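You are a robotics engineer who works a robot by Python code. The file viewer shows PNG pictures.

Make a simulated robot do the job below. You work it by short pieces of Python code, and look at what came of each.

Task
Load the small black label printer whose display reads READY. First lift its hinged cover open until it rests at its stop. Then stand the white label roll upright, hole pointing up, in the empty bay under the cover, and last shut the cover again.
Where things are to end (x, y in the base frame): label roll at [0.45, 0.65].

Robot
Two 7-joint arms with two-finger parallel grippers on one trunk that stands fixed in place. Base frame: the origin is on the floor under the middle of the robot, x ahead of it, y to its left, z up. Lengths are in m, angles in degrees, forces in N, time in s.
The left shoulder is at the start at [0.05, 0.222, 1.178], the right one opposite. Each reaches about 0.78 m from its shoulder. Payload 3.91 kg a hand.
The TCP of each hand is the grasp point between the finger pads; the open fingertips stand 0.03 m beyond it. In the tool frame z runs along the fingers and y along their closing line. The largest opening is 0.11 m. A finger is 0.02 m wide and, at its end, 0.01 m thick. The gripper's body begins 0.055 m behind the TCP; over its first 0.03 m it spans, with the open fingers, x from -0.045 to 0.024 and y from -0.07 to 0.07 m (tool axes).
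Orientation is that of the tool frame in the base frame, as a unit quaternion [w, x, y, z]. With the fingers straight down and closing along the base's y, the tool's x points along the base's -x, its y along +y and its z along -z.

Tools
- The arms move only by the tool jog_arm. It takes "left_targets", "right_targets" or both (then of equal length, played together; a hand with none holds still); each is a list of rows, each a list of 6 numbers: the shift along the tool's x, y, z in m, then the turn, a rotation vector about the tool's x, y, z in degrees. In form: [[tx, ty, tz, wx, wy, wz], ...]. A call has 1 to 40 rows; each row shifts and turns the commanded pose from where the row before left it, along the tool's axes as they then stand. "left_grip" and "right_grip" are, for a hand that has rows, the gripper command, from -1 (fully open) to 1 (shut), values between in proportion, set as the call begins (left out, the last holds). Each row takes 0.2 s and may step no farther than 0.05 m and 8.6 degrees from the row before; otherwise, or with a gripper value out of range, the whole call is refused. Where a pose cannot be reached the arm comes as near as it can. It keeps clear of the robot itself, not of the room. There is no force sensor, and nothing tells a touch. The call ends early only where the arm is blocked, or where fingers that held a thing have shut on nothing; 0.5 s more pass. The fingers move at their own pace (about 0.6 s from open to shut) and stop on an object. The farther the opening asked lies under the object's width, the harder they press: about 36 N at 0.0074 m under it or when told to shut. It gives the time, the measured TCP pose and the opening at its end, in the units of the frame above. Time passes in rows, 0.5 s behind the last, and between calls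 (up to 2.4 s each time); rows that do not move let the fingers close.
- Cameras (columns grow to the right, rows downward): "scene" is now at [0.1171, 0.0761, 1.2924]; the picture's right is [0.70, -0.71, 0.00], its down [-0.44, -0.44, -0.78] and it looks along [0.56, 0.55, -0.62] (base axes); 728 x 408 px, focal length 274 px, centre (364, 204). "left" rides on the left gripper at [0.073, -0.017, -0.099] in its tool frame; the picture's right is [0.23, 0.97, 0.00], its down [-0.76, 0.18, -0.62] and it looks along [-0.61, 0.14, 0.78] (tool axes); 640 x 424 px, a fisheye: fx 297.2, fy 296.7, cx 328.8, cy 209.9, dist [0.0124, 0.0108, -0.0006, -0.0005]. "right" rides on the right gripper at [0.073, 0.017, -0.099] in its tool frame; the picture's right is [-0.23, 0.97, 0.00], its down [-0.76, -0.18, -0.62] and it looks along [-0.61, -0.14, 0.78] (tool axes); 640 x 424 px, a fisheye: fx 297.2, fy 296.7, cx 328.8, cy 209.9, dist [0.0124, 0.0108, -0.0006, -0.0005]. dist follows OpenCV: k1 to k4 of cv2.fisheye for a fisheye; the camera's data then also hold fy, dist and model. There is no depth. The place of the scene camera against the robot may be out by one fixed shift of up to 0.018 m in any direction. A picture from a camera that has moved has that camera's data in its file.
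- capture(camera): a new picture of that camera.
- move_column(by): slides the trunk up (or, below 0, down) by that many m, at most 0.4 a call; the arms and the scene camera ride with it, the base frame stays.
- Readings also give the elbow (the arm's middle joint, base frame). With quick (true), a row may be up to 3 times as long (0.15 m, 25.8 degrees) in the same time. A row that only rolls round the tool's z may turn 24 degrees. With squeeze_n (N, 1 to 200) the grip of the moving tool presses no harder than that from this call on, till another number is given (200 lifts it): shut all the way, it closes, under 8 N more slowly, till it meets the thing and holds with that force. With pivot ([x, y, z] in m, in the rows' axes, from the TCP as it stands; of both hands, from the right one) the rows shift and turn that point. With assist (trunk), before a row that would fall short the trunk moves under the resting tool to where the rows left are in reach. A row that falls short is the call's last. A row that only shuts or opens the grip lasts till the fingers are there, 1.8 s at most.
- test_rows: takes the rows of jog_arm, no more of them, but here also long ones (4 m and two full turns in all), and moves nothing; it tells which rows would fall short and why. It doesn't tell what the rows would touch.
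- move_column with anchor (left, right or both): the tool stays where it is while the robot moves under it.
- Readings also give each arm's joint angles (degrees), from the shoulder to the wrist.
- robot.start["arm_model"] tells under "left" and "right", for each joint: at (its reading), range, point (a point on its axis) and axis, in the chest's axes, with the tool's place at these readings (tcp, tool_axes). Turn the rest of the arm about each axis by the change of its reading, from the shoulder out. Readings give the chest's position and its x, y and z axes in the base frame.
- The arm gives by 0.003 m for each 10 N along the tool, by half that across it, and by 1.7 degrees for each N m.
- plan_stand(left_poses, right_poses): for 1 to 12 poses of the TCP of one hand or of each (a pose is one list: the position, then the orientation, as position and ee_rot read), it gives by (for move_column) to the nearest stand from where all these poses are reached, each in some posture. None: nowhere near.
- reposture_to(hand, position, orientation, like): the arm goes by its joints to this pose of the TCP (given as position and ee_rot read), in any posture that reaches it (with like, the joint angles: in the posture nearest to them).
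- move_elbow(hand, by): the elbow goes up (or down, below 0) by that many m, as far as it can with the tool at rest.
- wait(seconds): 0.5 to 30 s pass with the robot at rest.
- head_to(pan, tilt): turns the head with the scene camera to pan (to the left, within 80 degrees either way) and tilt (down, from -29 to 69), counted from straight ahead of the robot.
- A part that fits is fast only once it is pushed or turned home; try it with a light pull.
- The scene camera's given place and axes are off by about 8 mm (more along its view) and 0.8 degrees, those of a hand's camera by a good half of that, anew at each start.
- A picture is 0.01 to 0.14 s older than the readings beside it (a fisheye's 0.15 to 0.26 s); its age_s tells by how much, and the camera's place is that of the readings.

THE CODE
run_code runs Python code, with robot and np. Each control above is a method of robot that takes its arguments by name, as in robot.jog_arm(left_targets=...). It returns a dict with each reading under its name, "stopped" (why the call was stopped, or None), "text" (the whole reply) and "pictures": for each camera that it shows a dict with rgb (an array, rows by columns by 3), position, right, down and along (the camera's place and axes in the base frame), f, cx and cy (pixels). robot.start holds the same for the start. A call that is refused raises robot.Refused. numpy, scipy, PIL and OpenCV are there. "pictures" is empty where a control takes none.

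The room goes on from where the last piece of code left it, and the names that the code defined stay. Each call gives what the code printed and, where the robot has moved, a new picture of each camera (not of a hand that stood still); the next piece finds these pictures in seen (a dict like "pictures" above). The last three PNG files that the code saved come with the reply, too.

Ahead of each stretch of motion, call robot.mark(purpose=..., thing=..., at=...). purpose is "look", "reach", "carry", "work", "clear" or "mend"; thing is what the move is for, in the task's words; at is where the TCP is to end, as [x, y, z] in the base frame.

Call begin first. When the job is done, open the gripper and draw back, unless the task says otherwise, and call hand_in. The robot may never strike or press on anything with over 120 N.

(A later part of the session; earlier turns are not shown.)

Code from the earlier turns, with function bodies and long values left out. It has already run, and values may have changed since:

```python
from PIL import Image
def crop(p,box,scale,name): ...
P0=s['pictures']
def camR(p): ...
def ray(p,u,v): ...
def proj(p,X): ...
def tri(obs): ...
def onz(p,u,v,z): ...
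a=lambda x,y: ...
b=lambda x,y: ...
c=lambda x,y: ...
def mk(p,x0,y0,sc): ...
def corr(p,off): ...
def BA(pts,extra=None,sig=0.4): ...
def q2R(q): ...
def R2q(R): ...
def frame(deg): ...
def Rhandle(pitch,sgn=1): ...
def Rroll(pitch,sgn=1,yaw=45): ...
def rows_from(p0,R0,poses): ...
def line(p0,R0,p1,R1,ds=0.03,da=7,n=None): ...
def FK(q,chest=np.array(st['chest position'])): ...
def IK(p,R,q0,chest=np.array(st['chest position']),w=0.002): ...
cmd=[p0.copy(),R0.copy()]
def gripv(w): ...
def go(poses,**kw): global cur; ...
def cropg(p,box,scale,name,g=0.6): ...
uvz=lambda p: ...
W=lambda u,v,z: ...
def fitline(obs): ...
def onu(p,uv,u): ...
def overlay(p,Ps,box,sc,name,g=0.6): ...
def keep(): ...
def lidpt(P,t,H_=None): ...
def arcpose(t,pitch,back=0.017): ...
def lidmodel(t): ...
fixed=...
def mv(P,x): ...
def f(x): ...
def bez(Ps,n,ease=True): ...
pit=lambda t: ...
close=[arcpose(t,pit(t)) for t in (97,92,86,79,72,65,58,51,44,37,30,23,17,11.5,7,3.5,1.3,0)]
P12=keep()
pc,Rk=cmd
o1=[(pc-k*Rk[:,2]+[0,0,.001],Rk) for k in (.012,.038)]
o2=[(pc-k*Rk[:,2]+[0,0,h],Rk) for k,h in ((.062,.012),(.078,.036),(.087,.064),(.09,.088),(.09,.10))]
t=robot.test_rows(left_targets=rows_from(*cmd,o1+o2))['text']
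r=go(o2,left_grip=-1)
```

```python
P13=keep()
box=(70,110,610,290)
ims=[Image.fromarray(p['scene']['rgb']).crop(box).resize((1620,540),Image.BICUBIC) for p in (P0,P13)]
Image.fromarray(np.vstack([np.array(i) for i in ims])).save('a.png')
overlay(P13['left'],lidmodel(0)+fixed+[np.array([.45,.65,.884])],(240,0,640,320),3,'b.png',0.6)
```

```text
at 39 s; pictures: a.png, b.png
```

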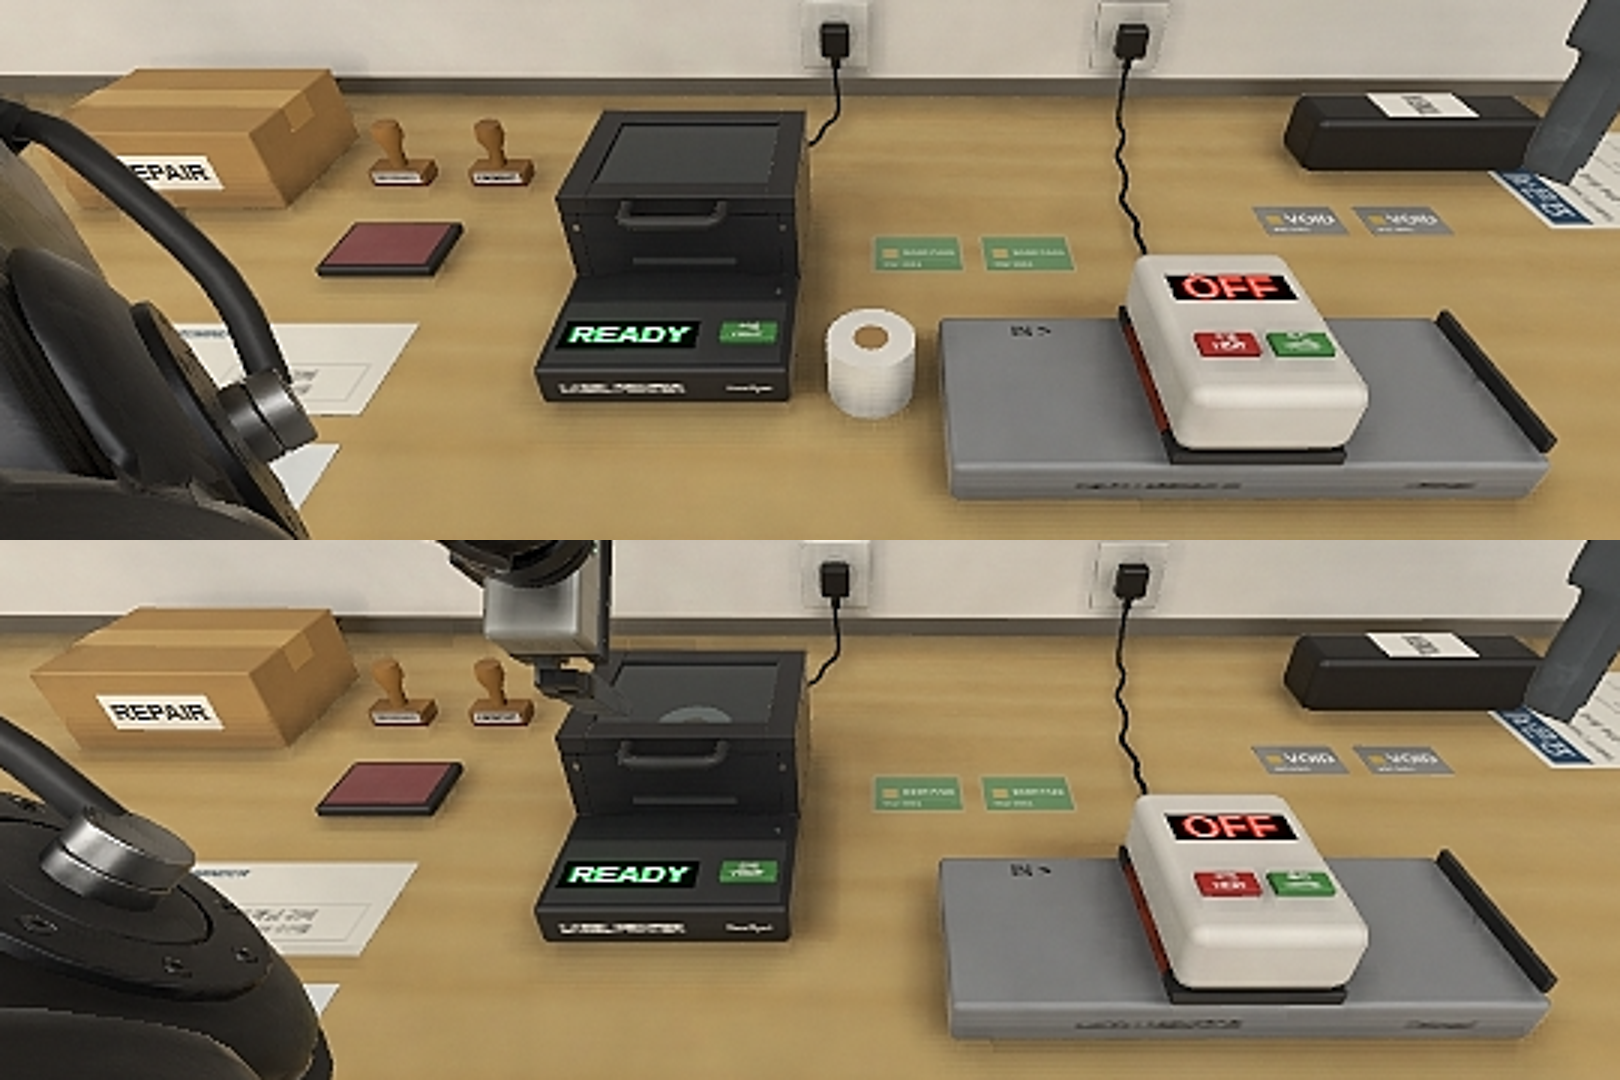

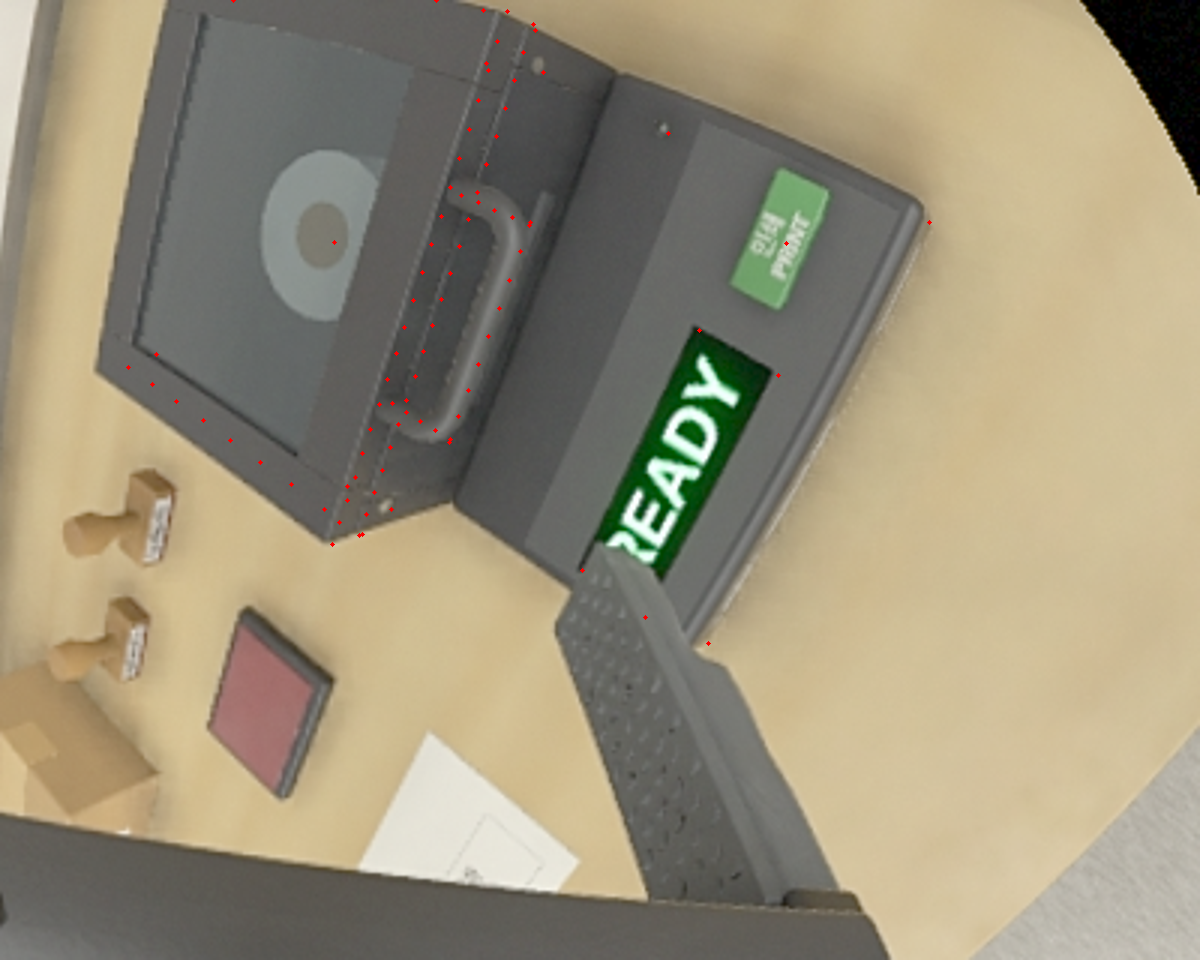

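Request:
hand_in()

```text
Handed in.
```

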